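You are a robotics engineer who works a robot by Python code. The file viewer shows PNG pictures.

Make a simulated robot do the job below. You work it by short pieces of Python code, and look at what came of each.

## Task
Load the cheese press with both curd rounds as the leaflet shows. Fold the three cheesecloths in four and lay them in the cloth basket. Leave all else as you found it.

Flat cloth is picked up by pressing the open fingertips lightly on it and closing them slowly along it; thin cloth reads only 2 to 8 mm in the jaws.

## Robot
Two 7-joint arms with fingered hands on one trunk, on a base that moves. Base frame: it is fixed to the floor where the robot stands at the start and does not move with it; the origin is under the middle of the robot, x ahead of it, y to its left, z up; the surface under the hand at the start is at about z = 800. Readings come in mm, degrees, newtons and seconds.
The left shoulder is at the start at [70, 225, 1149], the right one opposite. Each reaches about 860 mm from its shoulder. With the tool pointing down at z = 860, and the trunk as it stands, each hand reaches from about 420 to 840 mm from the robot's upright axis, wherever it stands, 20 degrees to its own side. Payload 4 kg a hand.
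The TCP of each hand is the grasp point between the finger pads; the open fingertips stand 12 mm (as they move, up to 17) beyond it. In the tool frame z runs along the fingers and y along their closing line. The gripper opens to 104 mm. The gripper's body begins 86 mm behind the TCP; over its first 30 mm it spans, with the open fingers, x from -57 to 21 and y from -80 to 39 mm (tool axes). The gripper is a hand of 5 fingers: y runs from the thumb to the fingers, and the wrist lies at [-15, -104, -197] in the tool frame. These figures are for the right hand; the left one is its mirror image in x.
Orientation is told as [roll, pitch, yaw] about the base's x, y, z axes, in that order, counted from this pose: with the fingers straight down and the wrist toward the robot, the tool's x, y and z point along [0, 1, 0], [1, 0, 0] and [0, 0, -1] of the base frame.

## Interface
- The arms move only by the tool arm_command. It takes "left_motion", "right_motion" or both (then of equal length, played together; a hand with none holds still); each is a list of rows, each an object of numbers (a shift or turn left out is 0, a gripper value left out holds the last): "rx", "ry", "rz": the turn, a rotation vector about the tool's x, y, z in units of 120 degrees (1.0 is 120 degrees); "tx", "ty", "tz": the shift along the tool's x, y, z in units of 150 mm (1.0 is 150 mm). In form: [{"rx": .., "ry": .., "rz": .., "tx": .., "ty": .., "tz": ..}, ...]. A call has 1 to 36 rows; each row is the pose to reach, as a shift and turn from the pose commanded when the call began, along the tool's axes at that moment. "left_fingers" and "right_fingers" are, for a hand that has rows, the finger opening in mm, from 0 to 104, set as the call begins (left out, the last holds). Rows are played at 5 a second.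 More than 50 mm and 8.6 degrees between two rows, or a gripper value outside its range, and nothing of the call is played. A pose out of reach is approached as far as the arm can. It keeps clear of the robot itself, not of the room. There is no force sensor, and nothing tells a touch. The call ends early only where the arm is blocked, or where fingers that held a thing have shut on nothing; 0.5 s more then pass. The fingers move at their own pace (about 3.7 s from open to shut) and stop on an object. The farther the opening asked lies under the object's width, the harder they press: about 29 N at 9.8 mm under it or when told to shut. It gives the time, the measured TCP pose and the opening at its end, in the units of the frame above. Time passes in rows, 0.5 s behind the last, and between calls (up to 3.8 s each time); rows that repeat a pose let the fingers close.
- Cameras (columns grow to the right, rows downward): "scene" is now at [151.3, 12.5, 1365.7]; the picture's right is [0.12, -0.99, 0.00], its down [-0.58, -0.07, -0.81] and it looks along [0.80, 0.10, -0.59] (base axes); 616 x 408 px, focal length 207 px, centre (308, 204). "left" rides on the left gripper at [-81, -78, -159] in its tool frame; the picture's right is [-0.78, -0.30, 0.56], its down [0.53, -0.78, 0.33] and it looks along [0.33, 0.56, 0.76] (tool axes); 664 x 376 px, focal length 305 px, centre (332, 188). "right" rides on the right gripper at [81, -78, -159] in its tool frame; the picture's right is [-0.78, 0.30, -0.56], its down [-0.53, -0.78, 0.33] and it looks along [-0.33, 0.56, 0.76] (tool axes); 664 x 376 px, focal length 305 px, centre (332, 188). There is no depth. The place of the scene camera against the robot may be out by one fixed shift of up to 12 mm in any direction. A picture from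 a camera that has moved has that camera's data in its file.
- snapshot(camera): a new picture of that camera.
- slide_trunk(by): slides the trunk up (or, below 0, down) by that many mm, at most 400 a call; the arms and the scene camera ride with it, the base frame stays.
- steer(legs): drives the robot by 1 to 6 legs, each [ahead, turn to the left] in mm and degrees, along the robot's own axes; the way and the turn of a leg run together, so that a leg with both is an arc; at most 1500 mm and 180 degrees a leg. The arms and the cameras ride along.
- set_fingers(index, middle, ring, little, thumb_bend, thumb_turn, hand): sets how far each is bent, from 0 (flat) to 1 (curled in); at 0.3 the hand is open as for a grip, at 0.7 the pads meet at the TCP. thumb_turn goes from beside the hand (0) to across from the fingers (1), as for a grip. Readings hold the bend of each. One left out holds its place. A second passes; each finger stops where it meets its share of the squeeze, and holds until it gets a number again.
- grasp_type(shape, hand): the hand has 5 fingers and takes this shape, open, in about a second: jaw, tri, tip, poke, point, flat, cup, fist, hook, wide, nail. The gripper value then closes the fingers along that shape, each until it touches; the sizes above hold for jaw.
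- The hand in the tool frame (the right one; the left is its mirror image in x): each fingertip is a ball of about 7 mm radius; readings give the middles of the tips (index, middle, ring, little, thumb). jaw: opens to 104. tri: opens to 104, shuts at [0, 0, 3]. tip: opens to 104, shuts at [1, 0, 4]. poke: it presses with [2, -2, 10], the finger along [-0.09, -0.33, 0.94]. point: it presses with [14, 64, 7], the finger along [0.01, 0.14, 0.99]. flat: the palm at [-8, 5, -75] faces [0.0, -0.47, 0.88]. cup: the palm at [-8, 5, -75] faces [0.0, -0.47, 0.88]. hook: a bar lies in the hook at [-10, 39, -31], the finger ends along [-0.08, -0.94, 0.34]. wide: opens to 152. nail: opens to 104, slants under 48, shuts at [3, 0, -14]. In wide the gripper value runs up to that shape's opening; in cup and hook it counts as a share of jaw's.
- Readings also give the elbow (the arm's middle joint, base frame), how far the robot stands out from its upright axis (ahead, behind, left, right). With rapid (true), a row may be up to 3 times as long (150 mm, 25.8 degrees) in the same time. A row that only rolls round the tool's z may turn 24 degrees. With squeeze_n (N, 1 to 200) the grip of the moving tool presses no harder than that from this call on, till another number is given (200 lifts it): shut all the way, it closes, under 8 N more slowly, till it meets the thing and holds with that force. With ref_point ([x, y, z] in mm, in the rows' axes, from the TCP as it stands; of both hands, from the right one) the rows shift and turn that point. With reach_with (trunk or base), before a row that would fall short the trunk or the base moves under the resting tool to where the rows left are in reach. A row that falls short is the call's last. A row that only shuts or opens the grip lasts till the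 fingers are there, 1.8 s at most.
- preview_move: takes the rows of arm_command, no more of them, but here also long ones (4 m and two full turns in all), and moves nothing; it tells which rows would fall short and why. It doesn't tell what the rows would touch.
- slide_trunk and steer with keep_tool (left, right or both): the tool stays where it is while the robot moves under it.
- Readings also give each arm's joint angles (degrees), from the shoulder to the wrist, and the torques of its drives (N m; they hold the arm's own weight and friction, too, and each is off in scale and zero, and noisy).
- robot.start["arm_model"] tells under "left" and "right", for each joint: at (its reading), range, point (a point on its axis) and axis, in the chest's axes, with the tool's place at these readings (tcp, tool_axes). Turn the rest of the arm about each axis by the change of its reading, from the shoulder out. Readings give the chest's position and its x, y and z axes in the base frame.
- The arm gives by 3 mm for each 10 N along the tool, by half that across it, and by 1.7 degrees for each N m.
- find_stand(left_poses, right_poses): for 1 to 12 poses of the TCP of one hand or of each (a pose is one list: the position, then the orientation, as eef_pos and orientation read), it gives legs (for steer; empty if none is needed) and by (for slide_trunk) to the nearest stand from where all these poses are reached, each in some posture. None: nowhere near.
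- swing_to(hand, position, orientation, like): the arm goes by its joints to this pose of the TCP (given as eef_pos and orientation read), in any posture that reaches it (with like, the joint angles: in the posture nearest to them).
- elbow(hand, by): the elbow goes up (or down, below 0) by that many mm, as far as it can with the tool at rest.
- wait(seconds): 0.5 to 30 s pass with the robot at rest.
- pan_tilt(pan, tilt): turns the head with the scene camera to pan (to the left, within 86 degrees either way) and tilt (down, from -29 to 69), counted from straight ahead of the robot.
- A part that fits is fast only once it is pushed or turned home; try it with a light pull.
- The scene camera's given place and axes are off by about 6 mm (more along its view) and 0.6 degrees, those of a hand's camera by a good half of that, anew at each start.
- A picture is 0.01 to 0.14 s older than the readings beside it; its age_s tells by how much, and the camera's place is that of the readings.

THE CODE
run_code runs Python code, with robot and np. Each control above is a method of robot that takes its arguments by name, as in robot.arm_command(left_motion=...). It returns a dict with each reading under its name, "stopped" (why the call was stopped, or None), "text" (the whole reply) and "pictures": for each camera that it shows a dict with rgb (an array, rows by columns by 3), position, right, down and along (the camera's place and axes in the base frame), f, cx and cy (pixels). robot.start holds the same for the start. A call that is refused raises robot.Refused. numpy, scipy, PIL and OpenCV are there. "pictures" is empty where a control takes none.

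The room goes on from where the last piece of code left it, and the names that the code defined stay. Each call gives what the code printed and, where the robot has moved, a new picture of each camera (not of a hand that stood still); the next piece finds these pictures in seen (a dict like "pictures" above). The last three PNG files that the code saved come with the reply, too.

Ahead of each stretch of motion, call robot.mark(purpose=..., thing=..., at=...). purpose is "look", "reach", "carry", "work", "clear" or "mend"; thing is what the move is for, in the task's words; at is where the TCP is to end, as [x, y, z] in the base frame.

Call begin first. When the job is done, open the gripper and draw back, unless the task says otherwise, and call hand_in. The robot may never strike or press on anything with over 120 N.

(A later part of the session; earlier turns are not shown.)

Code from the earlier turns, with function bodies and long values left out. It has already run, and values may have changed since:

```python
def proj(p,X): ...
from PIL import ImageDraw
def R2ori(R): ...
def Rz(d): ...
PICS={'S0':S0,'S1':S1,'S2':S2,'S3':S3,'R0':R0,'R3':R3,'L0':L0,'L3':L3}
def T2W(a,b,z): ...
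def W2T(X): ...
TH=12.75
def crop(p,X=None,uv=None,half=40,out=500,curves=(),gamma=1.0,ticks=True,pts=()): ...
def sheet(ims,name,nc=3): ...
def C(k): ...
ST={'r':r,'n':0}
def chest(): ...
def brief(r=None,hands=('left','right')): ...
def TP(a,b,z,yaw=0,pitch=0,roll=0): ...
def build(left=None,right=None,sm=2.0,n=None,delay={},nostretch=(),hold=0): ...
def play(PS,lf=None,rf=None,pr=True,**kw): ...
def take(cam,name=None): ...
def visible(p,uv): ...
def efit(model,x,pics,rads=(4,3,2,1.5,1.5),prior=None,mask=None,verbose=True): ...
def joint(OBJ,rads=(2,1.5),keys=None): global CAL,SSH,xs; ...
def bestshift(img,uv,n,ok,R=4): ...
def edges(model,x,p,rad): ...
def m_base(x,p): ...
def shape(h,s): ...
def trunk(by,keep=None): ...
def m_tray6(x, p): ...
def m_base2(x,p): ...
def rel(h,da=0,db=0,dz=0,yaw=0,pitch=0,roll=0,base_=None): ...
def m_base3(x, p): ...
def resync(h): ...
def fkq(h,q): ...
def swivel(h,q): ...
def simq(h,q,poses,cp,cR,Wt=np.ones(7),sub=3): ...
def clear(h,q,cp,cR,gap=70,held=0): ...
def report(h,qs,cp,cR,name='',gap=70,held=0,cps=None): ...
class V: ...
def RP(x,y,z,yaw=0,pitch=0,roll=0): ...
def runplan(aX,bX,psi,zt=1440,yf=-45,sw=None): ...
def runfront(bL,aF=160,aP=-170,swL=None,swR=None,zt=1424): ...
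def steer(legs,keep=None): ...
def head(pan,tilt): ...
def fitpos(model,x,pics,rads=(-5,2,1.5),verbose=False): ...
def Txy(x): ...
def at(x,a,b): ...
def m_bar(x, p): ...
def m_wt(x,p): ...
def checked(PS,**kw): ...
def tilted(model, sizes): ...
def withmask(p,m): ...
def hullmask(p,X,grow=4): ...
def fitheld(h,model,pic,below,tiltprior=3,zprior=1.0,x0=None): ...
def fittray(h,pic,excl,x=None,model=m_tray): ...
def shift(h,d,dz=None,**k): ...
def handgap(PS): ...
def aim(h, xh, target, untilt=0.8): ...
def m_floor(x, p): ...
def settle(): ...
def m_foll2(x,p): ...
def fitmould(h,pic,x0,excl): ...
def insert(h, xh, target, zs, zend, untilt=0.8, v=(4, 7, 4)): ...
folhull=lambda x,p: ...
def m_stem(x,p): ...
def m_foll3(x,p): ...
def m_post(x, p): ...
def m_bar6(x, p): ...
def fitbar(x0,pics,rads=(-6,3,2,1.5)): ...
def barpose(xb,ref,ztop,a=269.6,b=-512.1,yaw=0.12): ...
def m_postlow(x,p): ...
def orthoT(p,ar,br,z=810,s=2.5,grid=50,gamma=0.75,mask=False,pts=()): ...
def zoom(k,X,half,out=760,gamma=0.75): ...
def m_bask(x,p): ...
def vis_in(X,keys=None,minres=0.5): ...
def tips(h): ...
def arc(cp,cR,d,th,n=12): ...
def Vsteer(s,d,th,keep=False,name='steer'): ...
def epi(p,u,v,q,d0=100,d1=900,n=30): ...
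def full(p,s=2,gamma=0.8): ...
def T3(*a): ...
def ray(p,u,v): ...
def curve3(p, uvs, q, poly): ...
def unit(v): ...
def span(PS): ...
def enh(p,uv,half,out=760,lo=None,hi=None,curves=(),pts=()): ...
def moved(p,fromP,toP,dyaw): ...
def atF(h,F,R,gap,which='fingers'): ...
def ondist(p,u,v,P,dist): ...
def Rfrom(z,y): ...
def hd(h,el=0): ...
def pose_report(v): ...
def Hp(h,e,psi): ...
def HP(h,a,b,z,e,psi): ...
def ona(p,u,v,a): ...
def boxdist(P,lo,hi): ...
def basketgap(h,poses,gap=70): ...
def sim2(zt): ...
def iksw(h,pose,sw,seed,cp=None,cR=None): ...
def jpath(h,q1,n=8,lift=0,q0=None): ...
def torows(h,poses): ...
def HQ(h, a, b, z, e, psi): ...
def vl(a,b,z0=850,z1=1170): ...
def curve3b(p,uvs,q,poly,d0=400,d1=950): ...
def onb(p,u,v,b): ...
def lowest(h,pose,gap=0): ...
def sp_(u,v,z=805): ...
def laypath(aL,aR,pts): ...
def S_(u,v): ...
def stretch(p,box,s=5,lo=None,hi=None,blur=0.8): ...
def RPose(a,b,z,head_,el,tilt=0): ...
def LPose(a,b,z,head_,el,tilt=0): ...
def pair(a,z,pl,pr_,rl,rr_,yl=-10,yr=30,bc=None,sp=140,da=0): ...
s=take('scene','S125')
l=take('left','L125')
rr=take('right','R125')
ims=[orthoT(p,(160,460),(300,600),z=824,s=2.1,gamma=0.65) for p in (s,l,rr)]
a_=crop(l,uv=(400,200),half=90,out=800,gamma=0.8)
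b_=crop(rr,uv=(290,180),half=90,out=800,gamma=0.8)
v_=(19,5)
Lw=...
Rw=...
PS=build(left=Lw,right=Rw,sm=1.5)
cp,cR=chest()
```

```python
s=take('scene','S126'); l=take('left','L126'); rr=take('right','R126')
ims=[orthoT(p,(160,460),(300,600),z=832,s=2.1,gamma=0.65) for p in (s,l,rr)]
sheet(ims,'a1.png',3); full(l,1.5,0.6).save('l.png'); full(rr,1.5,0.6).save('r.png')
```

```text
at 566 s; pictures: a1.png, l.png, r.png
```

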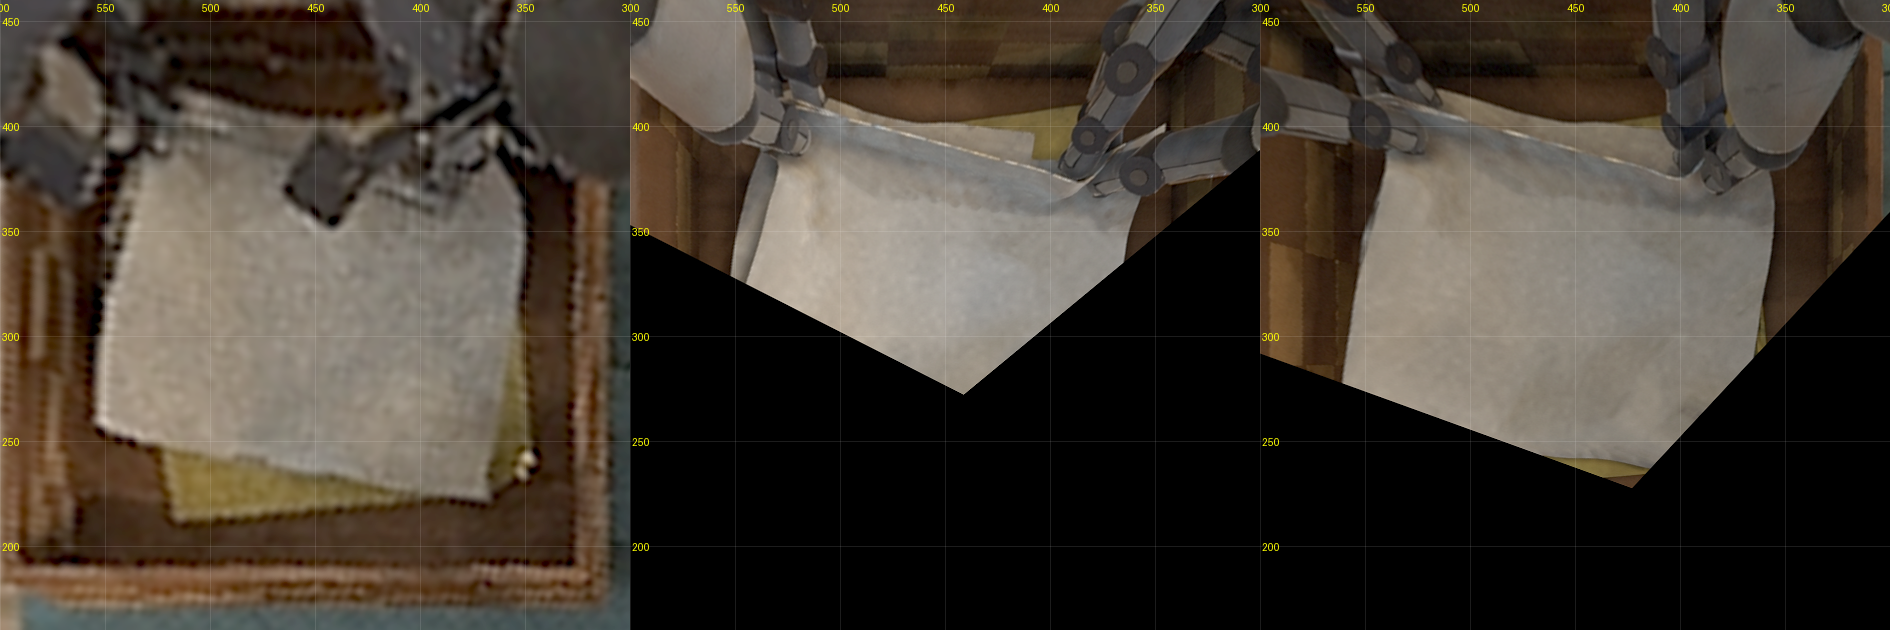

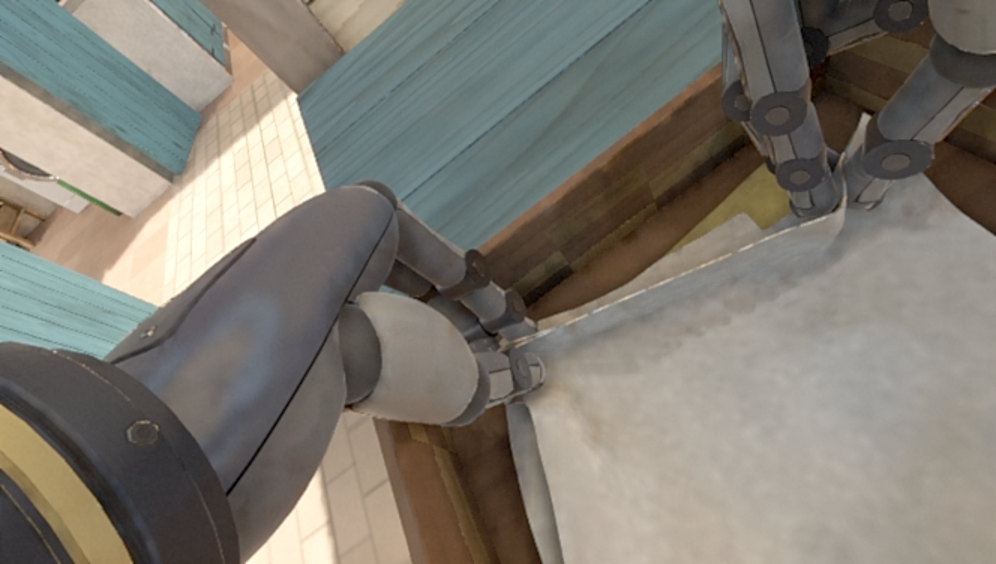

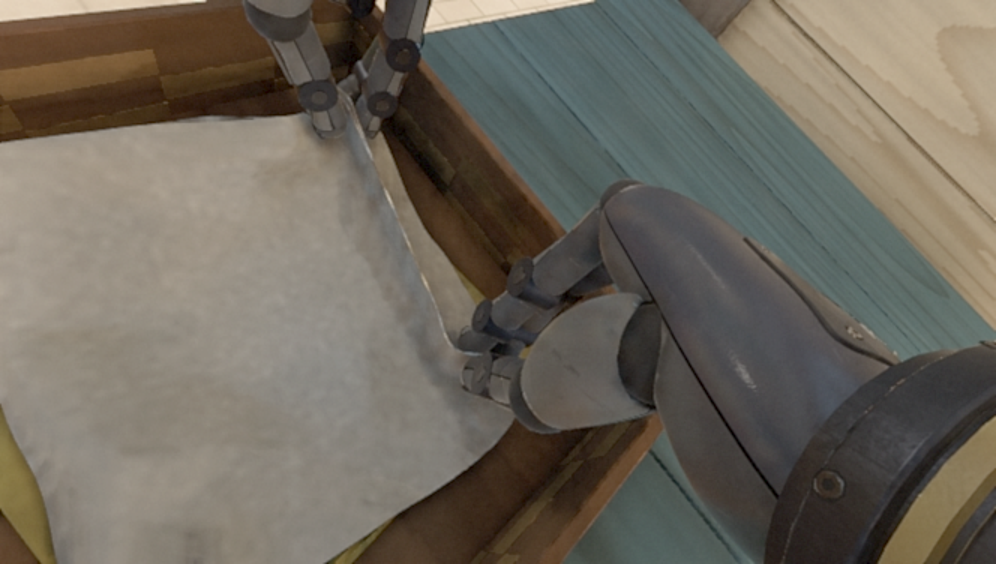

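```python
robot.mark(purpose='clear',thing='white cheesecloth: let go in the cloth basket',at=[float(x) for x in T2W(395,523,990)])
Lw=[TP(401,523,875,yaw=-10,pitch=-4,roll=-8)+(12,5),TP(395,530,990,yaw=-10,pitch=-8,roll=-12)+(28,5)]
Rw=[TP(383,386,875,yaw=30,pitch=0,roll=12)+(12,5),TP(380,370,990,yaw=35,pitch=-8,roll=16)+(28,5)]
PS=build(left=Lw,right=Rw,sm=1.2,delay={'left':5,'right':5}); print(len(PS['left']),handgap(PS),basketgap('left',PS['left'],24),basketgap('right',PS['right'],24))
r_=checked(PS,lf=24,rf=24)
```

```text
13 31.959428019827996 8.2 16.8
left(13)     arm leaf 724 post 855 | hand leaf 632 post 793 wall 493 | marg 38 J2 | L 536-600 | sw 73..76 end 76 [ 60  29 -78  74  84 -36  -8]
right(13)    arm leaf 202 post 355 | hand leaf 422 post 560 wall 496 | marg 30 J4 | L 383-487 | sw 85..87 end 87 [ 61  43 -97 114  11 -57 101]
t 570.2 chest [-113.8, 122.2, 1371.7] hd 47.78
left T [394.9 530.1 990.4] oriT [-11.8  -8.   -9.9] err [-0.1  0.1  0.4] gap 23.2 q [ 61  30 -79  74  84 -35  -8] elbT [ -26  637 1230]
right T [380.4 369.8 990. ] oriT [16.  -8.  34.8] err [ 0.4 -0.2  0. ] gap 23.8 q [ 61  43 -96 114  11 -58 101] elbT [ 404  -44 1245]
at 570 s; pictures: scene, right, left
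```

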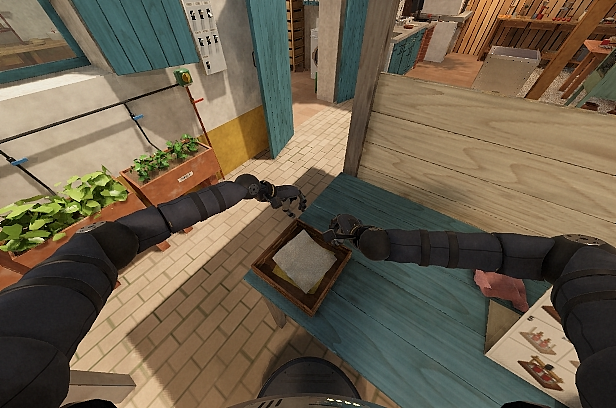

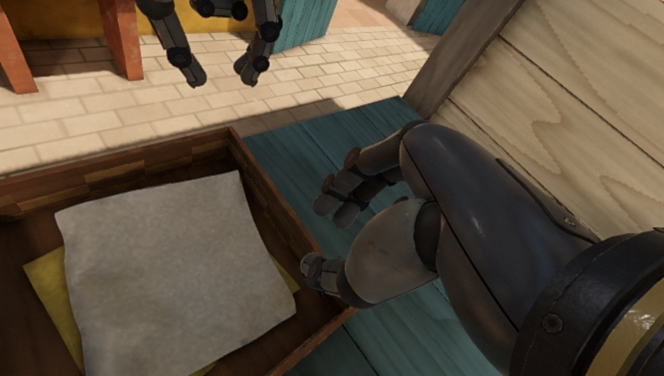

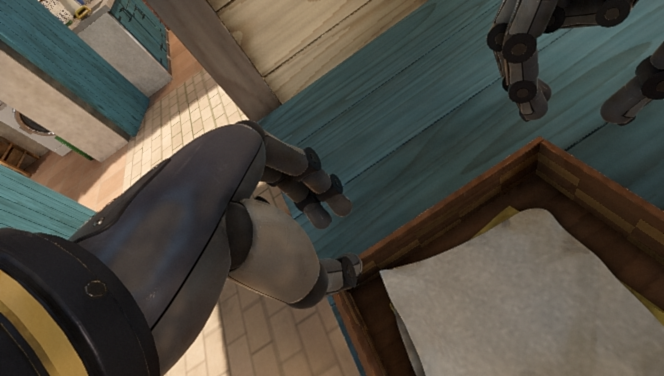

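```python
s=take('scene','S127'); l=take('left','L127'); rr=take('right','R127')
ims=[orthoT(p,(160,460),(300,600),z=830,s=2.1,gamma=0.65) for p in (s,l,rr)]
sheet(ims,'a1.png',3); full(l,1.5,0.6).save('l.png'); full(rr,1.5,0.6).save('r.png')
```

```text
at 570 s; pictures: a1.png, l.png, r.png
```

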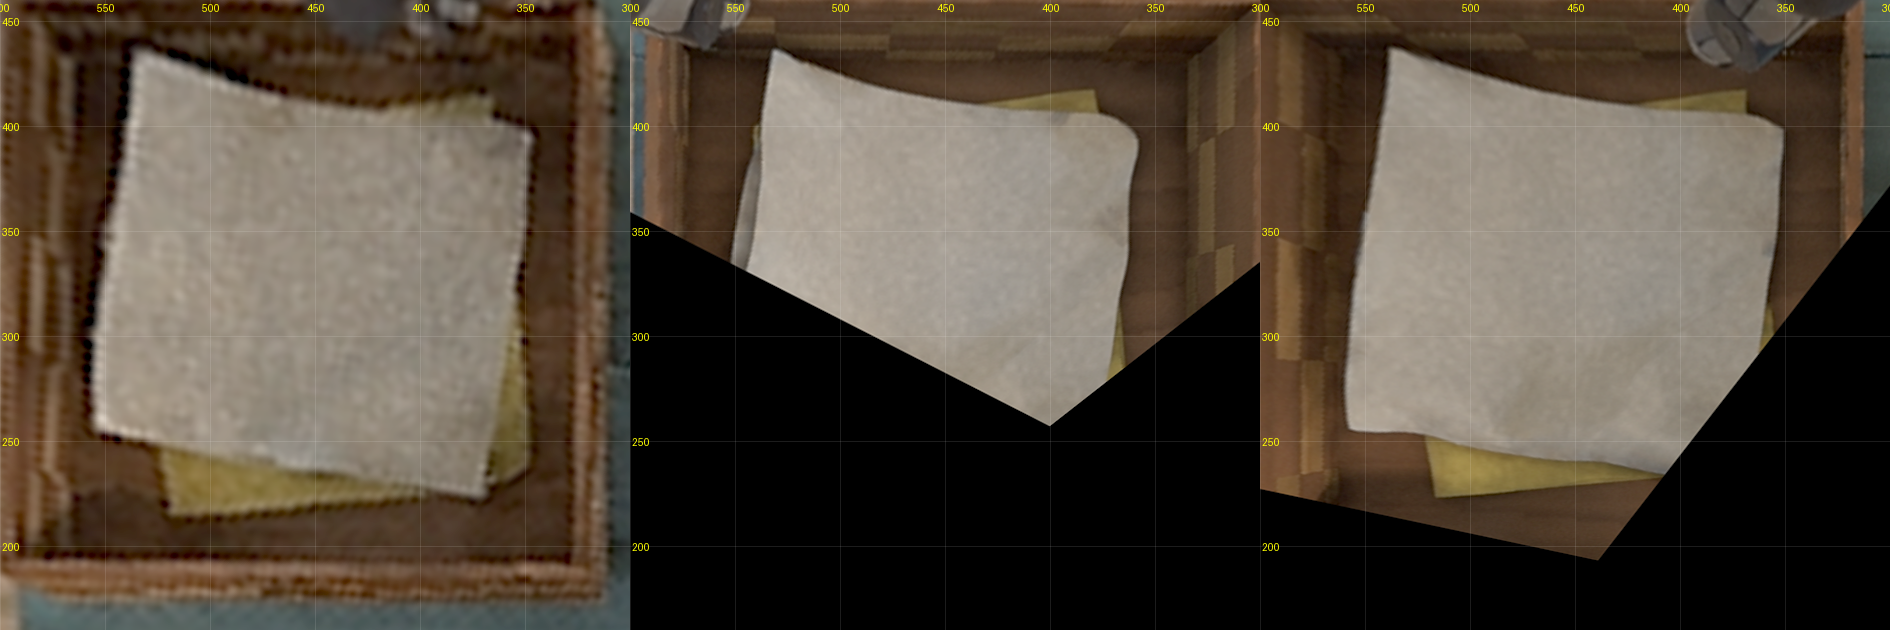

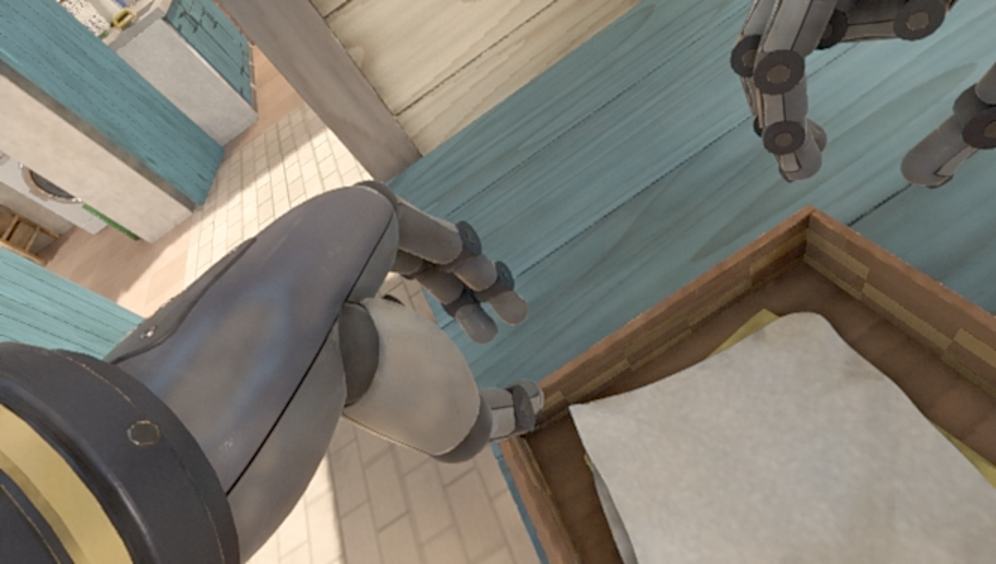

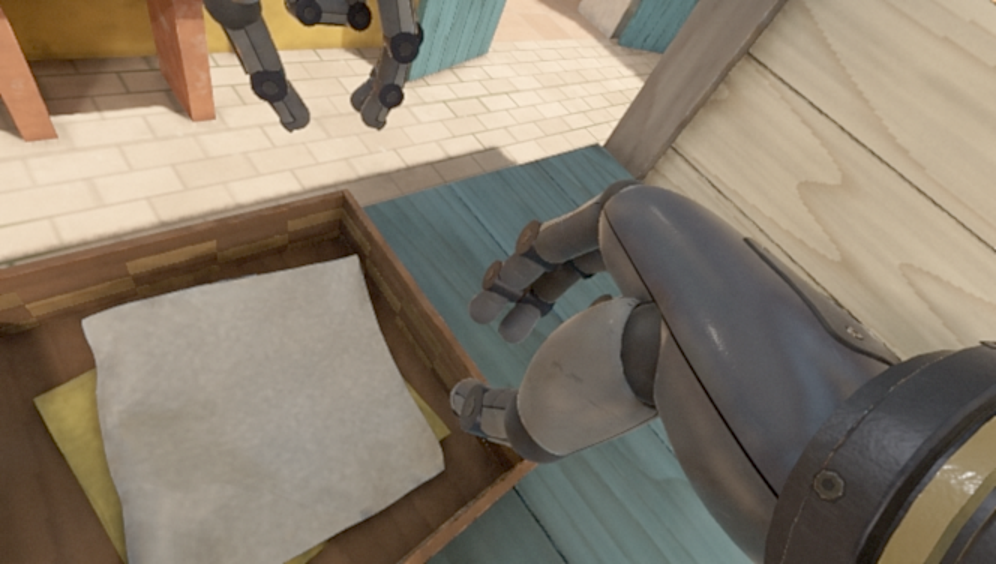

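```python
Xp=T2W(690,-120,825); ims=[]; info=[]
for k,p in PICS.items():
    p=C(k); zz=(Xp-np.array(p['position']))@np.array(p['along'])
    if zz<=0: continue
    uv=proj(p,Xp); H,W=p['rgb'].shape[:2]
    if not(10<uv[0]<W-10 and 10<uv[1]<H-10): continue
    r0=int(110*p['f']/zz); im=np.asarray(p['rgb']).astype(int)[max(0,int(uv[1])-r0):int(uv[1])+r0,max(0,int(uv[0])-r0):int(uv[0])+r0]
    n=((im[...,0]>im[...,1]*1.35)&(im[...,0]>80)&(im[...,2]>im[...,1]*0.8)).sum()
    info.append((int(n),k,tuple(W2T(p['position']).round().astype(int).tolist())))
info.sort(reverse=True); print(*info[:16],sep='\n')
for n,k,pos in info[:12]:
    p=C(k); zz=(Xp-np.array(p['position']))@np.array(p['along'])
    im=crop(p,X=Xp,half=int(125*p['f']/zz),out=490,gamma=0.75); ImageDraw.Draw(im).text((200,470),k+str(pos),fill=(255,255,255)); ims.append(im)
sheet(ims,'a1.png',4)
```

```text
(26371, 'L32', (508, -67, 1015))
(15039, 'L63', (545, 71, 1121))
(12250, 'L0', (456, 24, 1091))
(9787, 'L14', (496, 146, 1077))
(8501, 'L50', (504, -138, 1301))
(7306, 'L65', (282, 208, 1312))
(7292, 'L3', (456, 24, 1371))
(7214, 'L66', (282, 208, 1312))
(7074, 'L64', (282, 208, 1312))
(6972, 'L17', (536, -283, 1355))
(6159, 'L16', (404, 61, 1356))
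(5533, 'L74', (415, 289, 1156))
(4992, 'R106', (234, -75, 1088))
(4745, 'L15', (499, 147, 991))
(4662, 'L111', (275, 436, 1015))
(4652, 'L113', (278, 431, 1016))
at 570 s; pictures: a1.png
```

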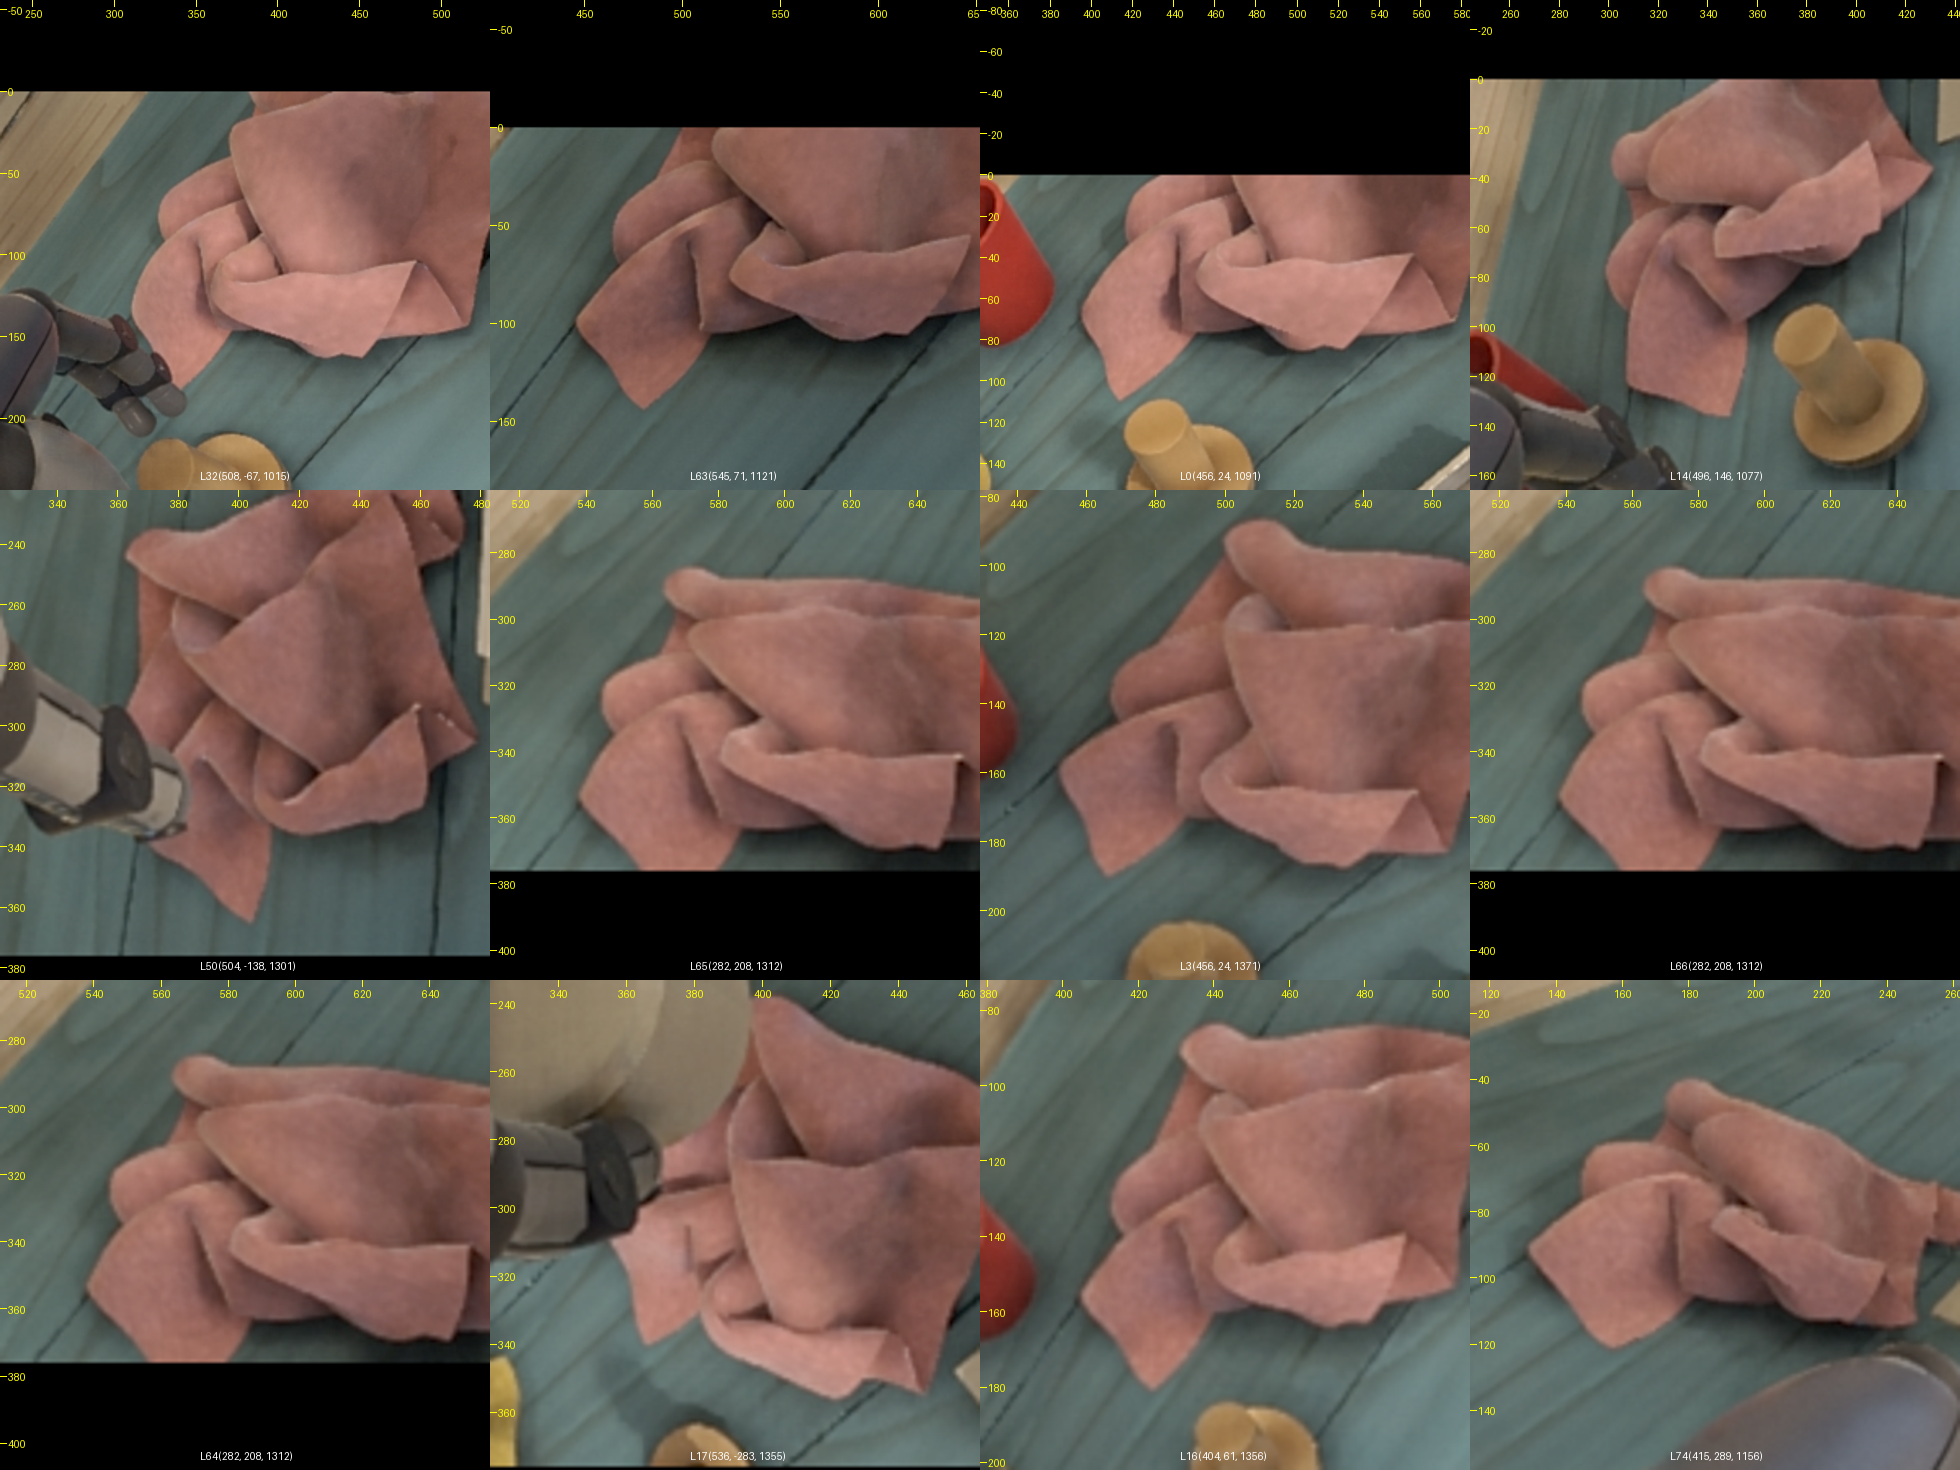

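```python
print('tip',T3((C('L32'),484,104),(C('L63'),646,55),(C('L0'),556,39),(C('L14'),405,25),(C('L50'),459,293),(C('L3'),553,165),(C('L17'),444,346),(C('L16'),490,139)))
print('tip',T3((C('L32'),484,104),(C('L14'),405,25),(C('R106'),406,46.5)))
print('low',T3((C('L32'),451,162),(C('L63'),616,105),(C('L0'),522,84),(C('L50'),460,328),(C('L14'),410,52)))
print('table',T3((C('L32'),516,143),(C('L0'),577,70),(C('L50'),478,305),(C('L14'),431,36)))
Xq=T2W(635,-120,840); ims=[]
for k in ('L32','R106','L14','L111','L50','L17'):
    p=C(k); zz=(Xq-np.array(p['position']))@np.array(p['along'])
    im=crop(p,X=Xq,half=int(75*p['f']/zz),out=650,gamma=0.85); ImageDraw.Draw(im).text((200,630),k,fill=(255,255,255)); ims.append(im)
sheet(ims,'a1.png',3)
```

```text
tip (array([ 607.57, -146.62,  828.83]), np.float64(7.3))
tip (array([ 607.69, -143.74,  831.42]), np.float64(1.1))
low (array([ 602.76, -104.17,  824.5 ]), np.float64(3.6))
table (array([ 585.62, -140.07,  807.22]), np.float64(1.4))
at 570 s; pictures: a1.png
```

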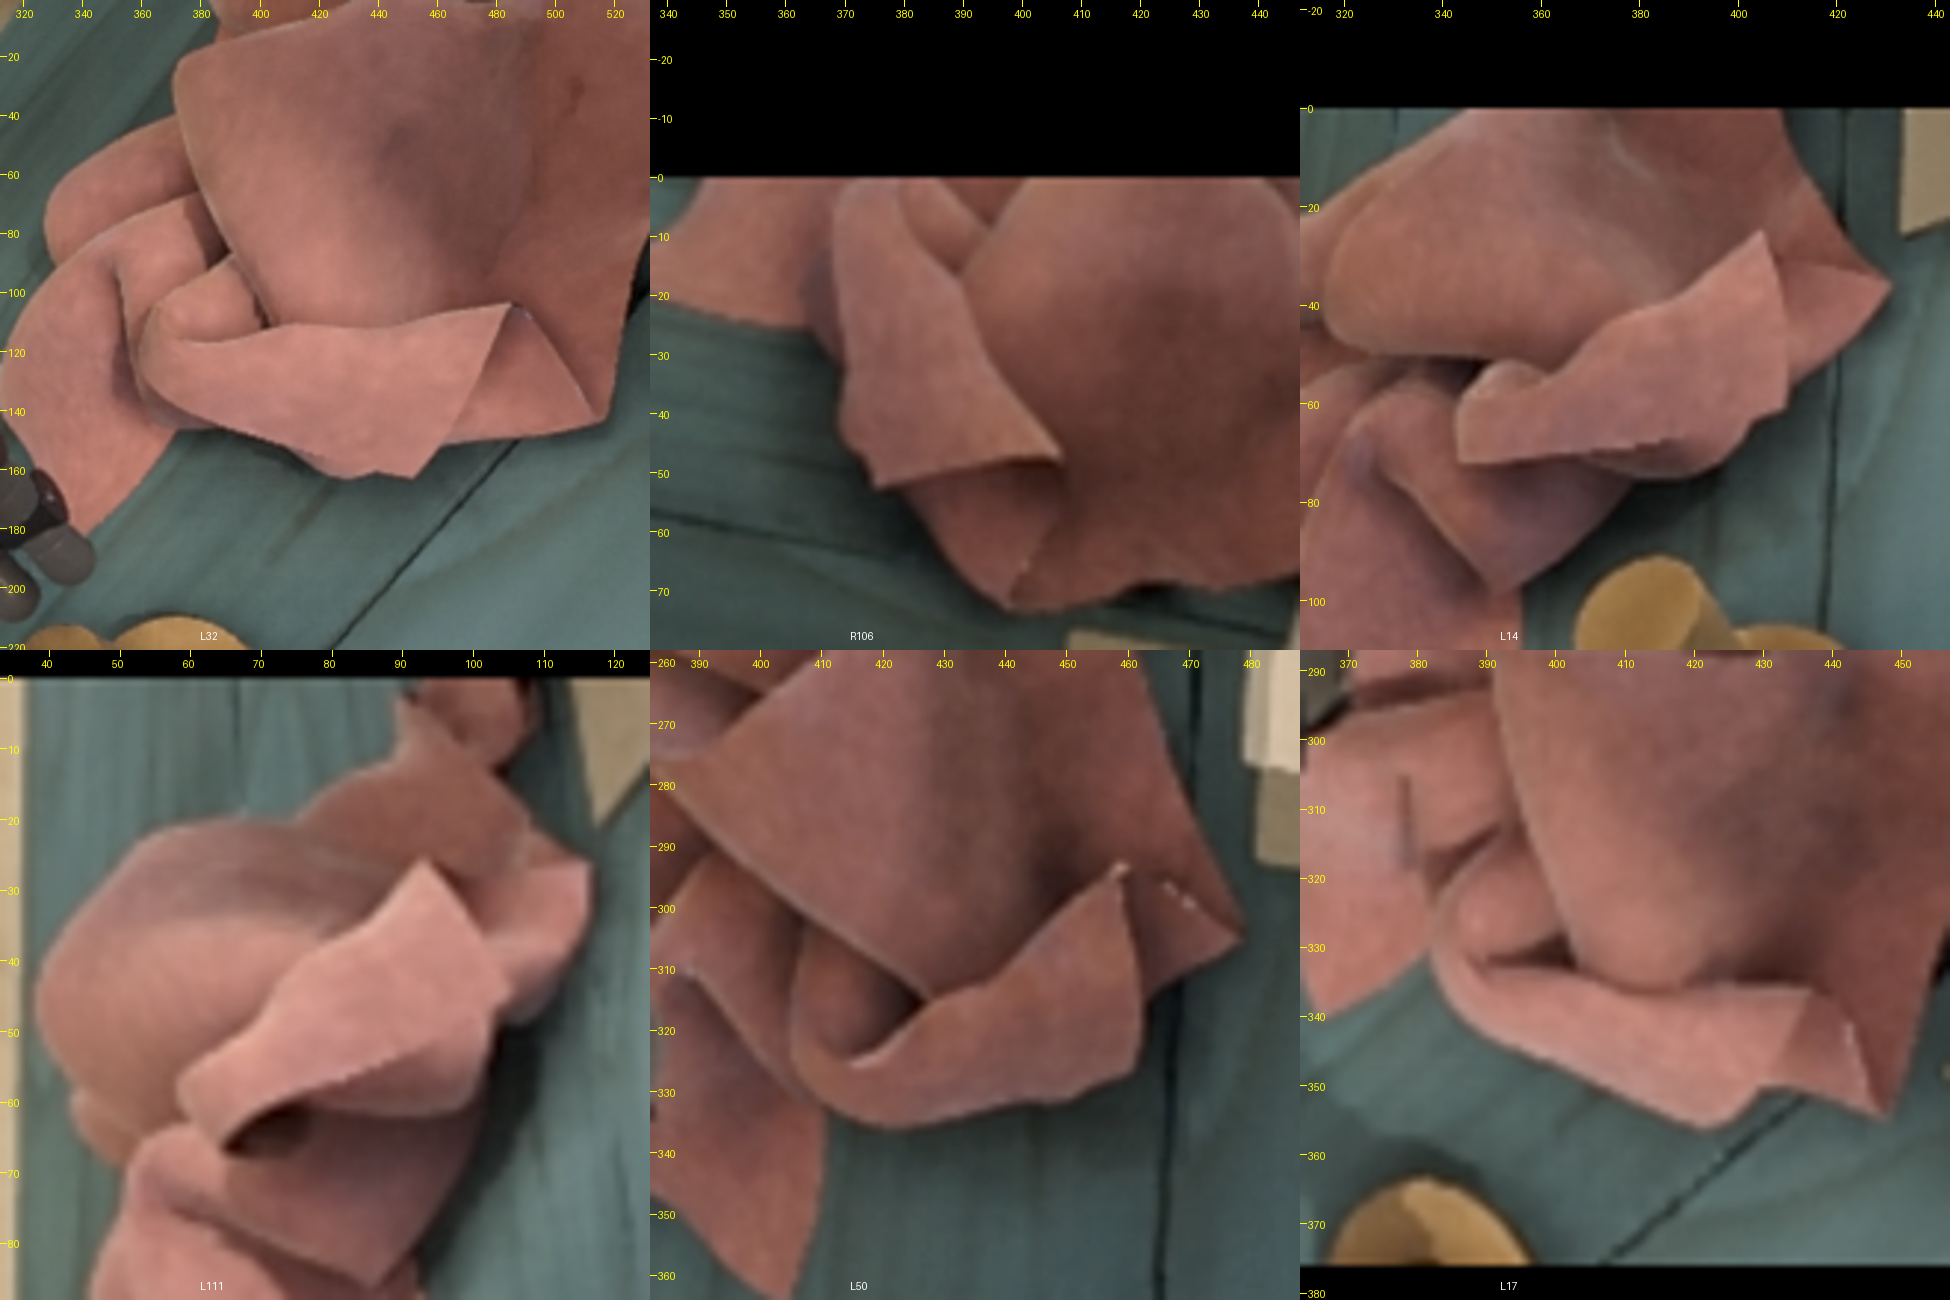

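```python
A,B,D,E,G,H_=[C(k) for k in ('L32','R106','L14','L111','L50','L17')]
print('K',T3((A,452,162),(B,375,52.5),(D,410,61),(E,105,45),(G,461,326)))
print('K',T3((A,452,162),(B,375,52.5),(G,461,326)),T3((A,452,162),(D,410,61)))
polyA=[(452,162),(440,160),(428,163),(405,153),(380,143),(365,135),(359,120)]
print('left edge');curve3b(D,[(390,67),(375,69),(360,71),(344,72)],A,polyA,250,500)
polyB=[(375,52.5),(373,46),(369,41),(370,30),(368,15),(368,5)]
curve3b(D,[(390,67),(375,69),(360,71),(344,72)],B,polyB,250,500)
print('roll');curve3b(D,[(400,67),(393,73),(385,75)],A,polyA,250,500)
print('right ridge');curve3b(D,[(395,32),(385,40),(372,45),(362,55)],A,[(484,104),(460,107),(440,112),(410,111),(390,116),(372,116)],250,500)
print('lower left rim');curve3b(D,[(425,44),(418,51),(411,56)],A,[(516,143),(495,148),(475,150),(460,151)],250,500)
print('base corner',T3((B,408,77.5),(D,433,26),(E,117,21)))
ims=[orthoT(p,(560,720),(-200,-40),z=826,s=4,grid=20,gamma=0.85) for p in (A,G,H_,B,D,C('L63'))]
sheet(ims,'a1.png',3)
```

```text
K (array([ 605.96, -106.05,  815.58]), np.float64(1.2))
K (array([ 605.43, -106.35,  815.49]), np.float64(0.8)) (array([ 606.29, -106.82,  813.93]), np.float64(0.1))
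left edge
(390, 67) [622.8 -93.1 828.7] 0.0
(375, 69) [636.3 -88.4 837.5] 0.31
(360, 71) [650.2 -84.4 845.7] 0.2
(344, 72) [671.7 -90.4 846. ] 1.69
(390, 67) [622.8 -93.1 828.7] 0.02
(375, 69) [636.7 -89.1 836.8] 0.12
(360, 71) [650.3 -84.5 845.6] 0.05
(344, 72) [670.4 -88.7 847.6] 7.04
roll
(400, 67) [615.7 -98.6 818.3] 0.06
(393, 73) [625.1 -95.9 815.4] 0.12
(385, 75) [633.6 -93.9 818.2] 0.16
right ridge
(395, 32) [ 618.1 -136.2  833.1] 0.12
(385, 40) [ 627.  -124.2  838.2] 0.04
(372, 45) [ 637.5 -113.6  847.4] 0.08
(362, 55) [ 648.3 -103.2  848.5] 0.05
lower left rim
(425, 44) [ 592.9 -132.6  805.4] 0.05
(418, 51) [ 601.  -126.4  804.8] 0.1
(411, 56) [ 607.8 -119.2  808. ] 0.08
base corner (array([ 584.39, -156.24,  804.54]), np.float64(0.9))
at 570 s; pictures: a1.png
```

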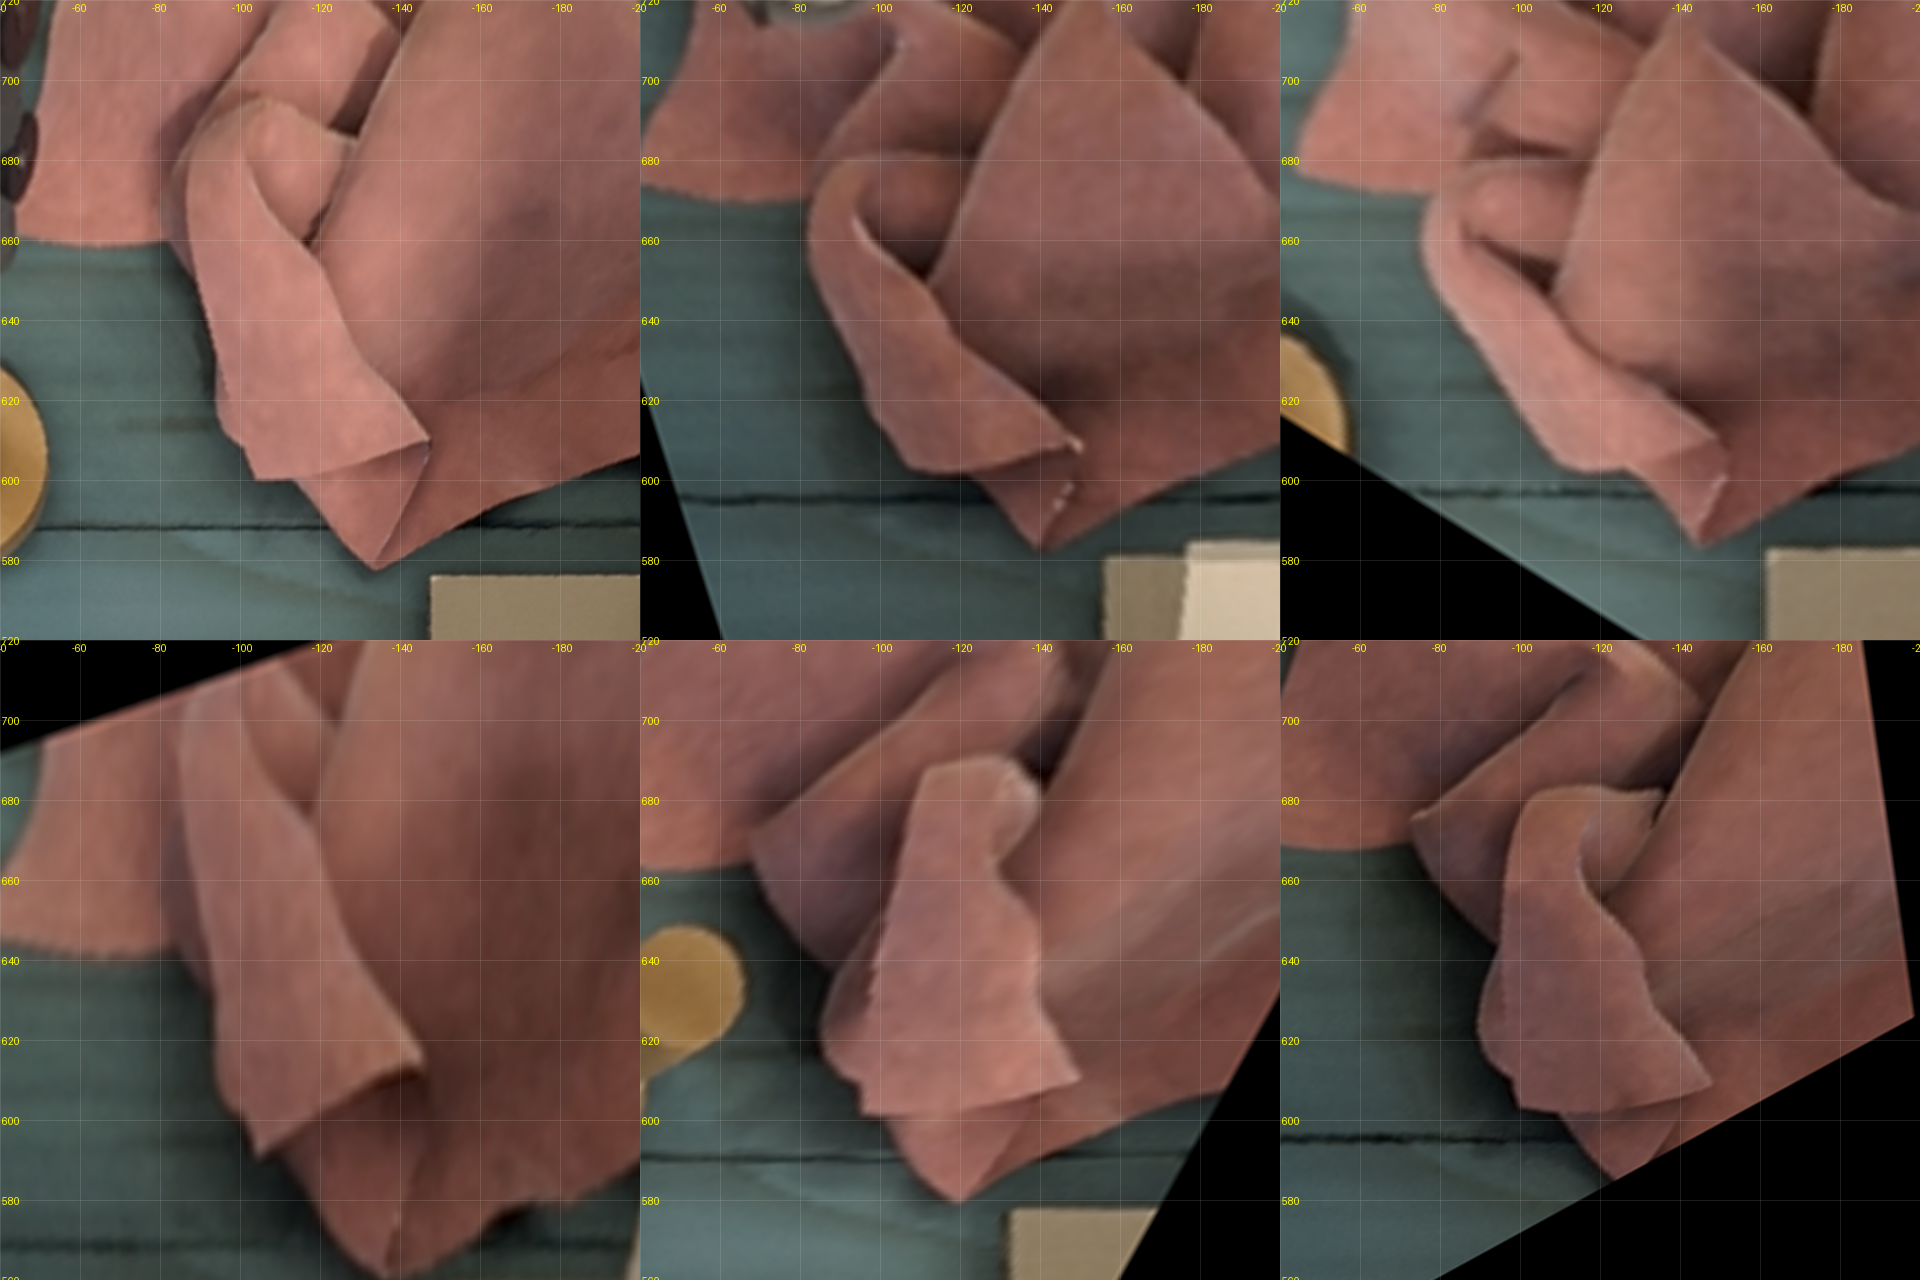

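```python
import copy
legs=[(0,-66),(135,6)]
v=V('left')
for d,th in legs: v.steer(d,th,name='(as is)')
cpE,cRE=v.cp.copy(),v.cR.copy(); cp0,cR0=chest(); print(W2T(cpE).round())
def back(pose):  # the pose now that becomes this pose after the drive
    return (cp0+cR0@cRE.T@(pose[0]-cpE),cR0@cRE.T@pose[1])
Lpre=TP(585,-40,1000,yaw=-45,pitch=-15); Lg=TP(615,-134,826,yaw=-50,pitch=-15)
Rpark=TP(300,-270,1290,yaw=5,pitch=-20,roll=30)
L0,R0=back(Lpre),back(Rpark); print(W2T(L0[0]).round(),W2T(R0[0]).round(),np.round(R2ori(Rz(-TH)@L0[1])),np.round(R2ori(Rz(-TH)@R0[1])))
v=V('left'); v.go([L0],'l'); 
for d,th in legs: v.steer(d,th)
v.go([TP(612,-128,880,yaw=-50,pitch=-15),Lg],'grasp',gap=26); pose_report(v)
w=V('right'); w.go([TP(390,280,1150,yaw=45,pitch=-12,roll=22),R0],'r'); pose_report(w)
for d,th in legs: w.steer(d,th)
pose_report(w)
```

```text
(as is)      arm leaf 153 post 393 | hand leaf -7 post 244 wall 348 | marg 52 J2 | L 535-535 | sw 78 [ 61  30 -79  74  84 -35  -8] axis [-84. 144.] tcp [ 464. -136.  990.]
(as is)      arm leaf 140 post 393 | hand leaf -8 post 244 wall 272 | marg 52 J2 | L 535-535 | sw 78 [ 61  30 -79  74  84 -35  -8] axis [35. 81.] tcp [ 609. -141.  990.]
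[  35.   81. 1372.]
[ 296.  560. 1000.] [ 352.  198. 1290.] [ -0. -15.  15.] [ 30. -20.  65.]
l (6)        arm leaf 752 post 855 | hand leaf 660 post 778 wall 509 | marg 34 J4 | L 401-524 | sw 71..80 end 71 [ 42  45 -68 110  14 -50  55]
steer        arm leaf 279 post 432 | hand leaf 87 post 329 wall 414 | marg 34 J4 | L 401-401 | sw 71 [ 42  45 -68 110  14 -50  55] axis [-84. 144.] tcp [ 450.  -33. 1000.]
steer        arm leaf 216 post 432 | hand leaf 76 post 329 wall 305 | marg 34 J4 | L 401-401 | sw 71 [ 42  45 -68 110  14 -50  55] axis [35. 81.] tcp [ 585.  -40. 1000.]
grasp (7)    arm leaf 104 post 374 | hand leaf 28 post 286 wall 288 | marg 36 J4 | L 411-572 | sw 63..71 end 63 [ 38  18 -72  61   3 -22  53]
      elbow [ 414.  247. 1125.] wrist [529.  -8. 990.]
r (10)       arm leaf 201 post 319 | hand leaf 358 post 503 wall 488 | marg 7 J4 | L 274-374 | sw 85..93 end 85 [ 98  96 -89 134 123 -37   1]
      elbow [ 281. -278. 1370.] wrist [ 388.   11. 1408.]
steer        arm leaf 343 post 316 | hand leaf 306 post 307 wall 517 | marg 10 J4 | L 288-288 | sw 85 [ 98  96 -89 134 123 -37   1] axis [-84. 144.] tcp [ 143. -232. 1290.]
steer        arm leaf 475 post 377 | hand leaf 296 post 275 wall 602 | marg 10 J4 | L 288-288 | sw 85 [ 98  96 -89 134 123 -37   1] axis [35. 81.] tcp [ 300. -270. 1290.]
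      elbow [-148. -446. 1370.] wrist [ 156. -395. 1408.]
at 570 s; pictures: none, as the robot has not moved
```

```python
R0=TP(420,330,1215,yaw=45,pitch=-15,roll=20)
w=V('right'); w.go([R0],'r')
for d,th in legs: w.steer(d,th)
pose_report(w)
PS=build(left=[L0+(26,6)],right=[R0+(26,6)]); print(len(PS['left']),handgap(PS))
```

```text
r (8)        arm leaf 202 post 355 | hand leaf 412 post 559 wall 458 | marg 16 J4 | L 318-377 | sw 87..90 end 89 [ 88  64 -90 128  49 -47  75]
steer        arm leaf 280 post 311 | hand leaf 185 post 223 wall 432 | marg 16 J4 | L 318-318 | sw 89 [ 88  64 -90 128  49 -47  75] axis [-84. 144.] tcp [ 291. -241. 1215.]
steer        arm leaf 352 post 316 | hand leaf 158 post 223 wall 459 | marg 16 J4 | L 318-318 | sw 89 [ 88  64 -90 128  49 -47  75] axis [35. 81.] tcp [ 448. -263. 1215.]
      elbow [  30. -482. 1366.] wrist [ 284. -303. 1362.]
11 99.68341047974468
at 570 s; pictures: none, as the robot has not moved
```

```python
robot.mark(purpose='reach',thing='pink cheesecloth: raised fold by a corner',at=[float(x) for x in Lg[0]])
r_=checked(PS,lf=26,pr=False)
steer([[0,-66],[135,6]]); settle()
```

```text
left(11)     arm leaf 752 post 855 | hand leaf 660 post 778 wall 504 | marg 34 J4 | L 401-531 | sw 71..79 end 71 [ 41  45 -68 110  14 -50  55]
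right(11)    arm leaf 202 post 355 | hand leaf 412 post 559 wall 458 | marg 16 J4 | L 318-379 | sw 87..90 end 90 [ 88  64 -90 128  49 -47  75]
t 577.4 chest [20.6, 89.1, 1372.2] hd -10.88
left T [591.7 -25.1 998.7] oriT [ -0.3 -14.8 -43.4] err [0. 0. 0.] gap 24.6 q [ 43  45 -70 110  14 -49  57] elbT [ 438  395 1197]
right T [ 460.2 -251.6 1214.2] oriT [ 19.9 -15.  -13.8] err [0. 0. 0.] gap 23.8 q [ 88  64 -90 128  48 -47  75] elbT [  46 -480 1367]
axis T [  39.8   82.4 1372.2] hdT -23.63 [17.5, 91.0, -11.2]
left settled by [-0.1 -0.2 -0. ]; right settled by [0.1 0.6 0.2];
at 577 s; pictures: scene, right, left
```

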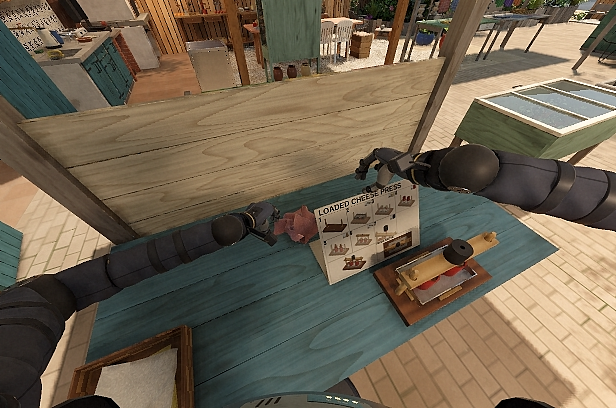

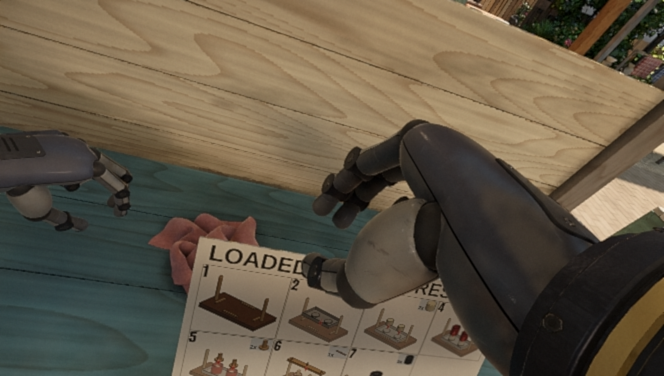

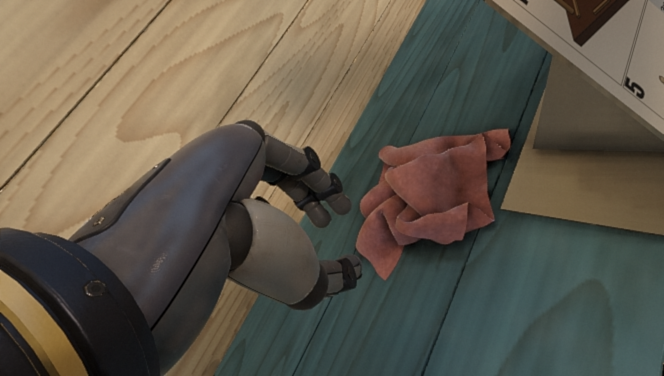

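```python
import inspect
pS=take('scene','S130'); pL=take('left','L130'); pR=take('right','R130')
pts=[T2W(606,-106,815),T2W(608,-144,831),T2W(618,-136,833),T2W(627,-124,838),T2W(648,-103,848),T2W(586,-140,807),T2W(584,-156,802),T2W(680,-38,803)]
def dots(p,pts,s=2,gamma=0.8):
    im=full(p,s,gamma); d=ImageDraw.Draw(im)
    for i,X in enumerate(pts):
        q=proj(p,X)*s; d.ellipse([q[0]-2,q[1]-2,q[0]+2,q[1]+2],fill=(0,255,0)); d.text((q[0]+3,q[1]-10),str(i),fill=(0,255,0))
    return im
dots(pS,pts,2.5).save('a.png'); dots(pL,pts,2.5).save('b.png'); dots(pR,pts,2.5).save('c.png'); brief()
```

```text
t 577.4 chest [20.6, 89.1, 1372.2] hd -10.88
left T [591.7 -25.1 998.7] oriT [ -0.3 -14.8 -43.4] err [0.1 0.2 0. ] gap 24.6 q [ 43  45 -70 110  14 -49  57] elbT [ 438  395 1197]
right T [ 460.2 -251.6 1214.2] oriT [ 19.9 -15.  -13.8] err [-0.1 -0.6 -0.2] gap 23.8 q [ 88  64 -90 128  48 -47  75] elbT [  46 -480 1367]
at 577 s; pictures: a.png, b.png, c.png
```

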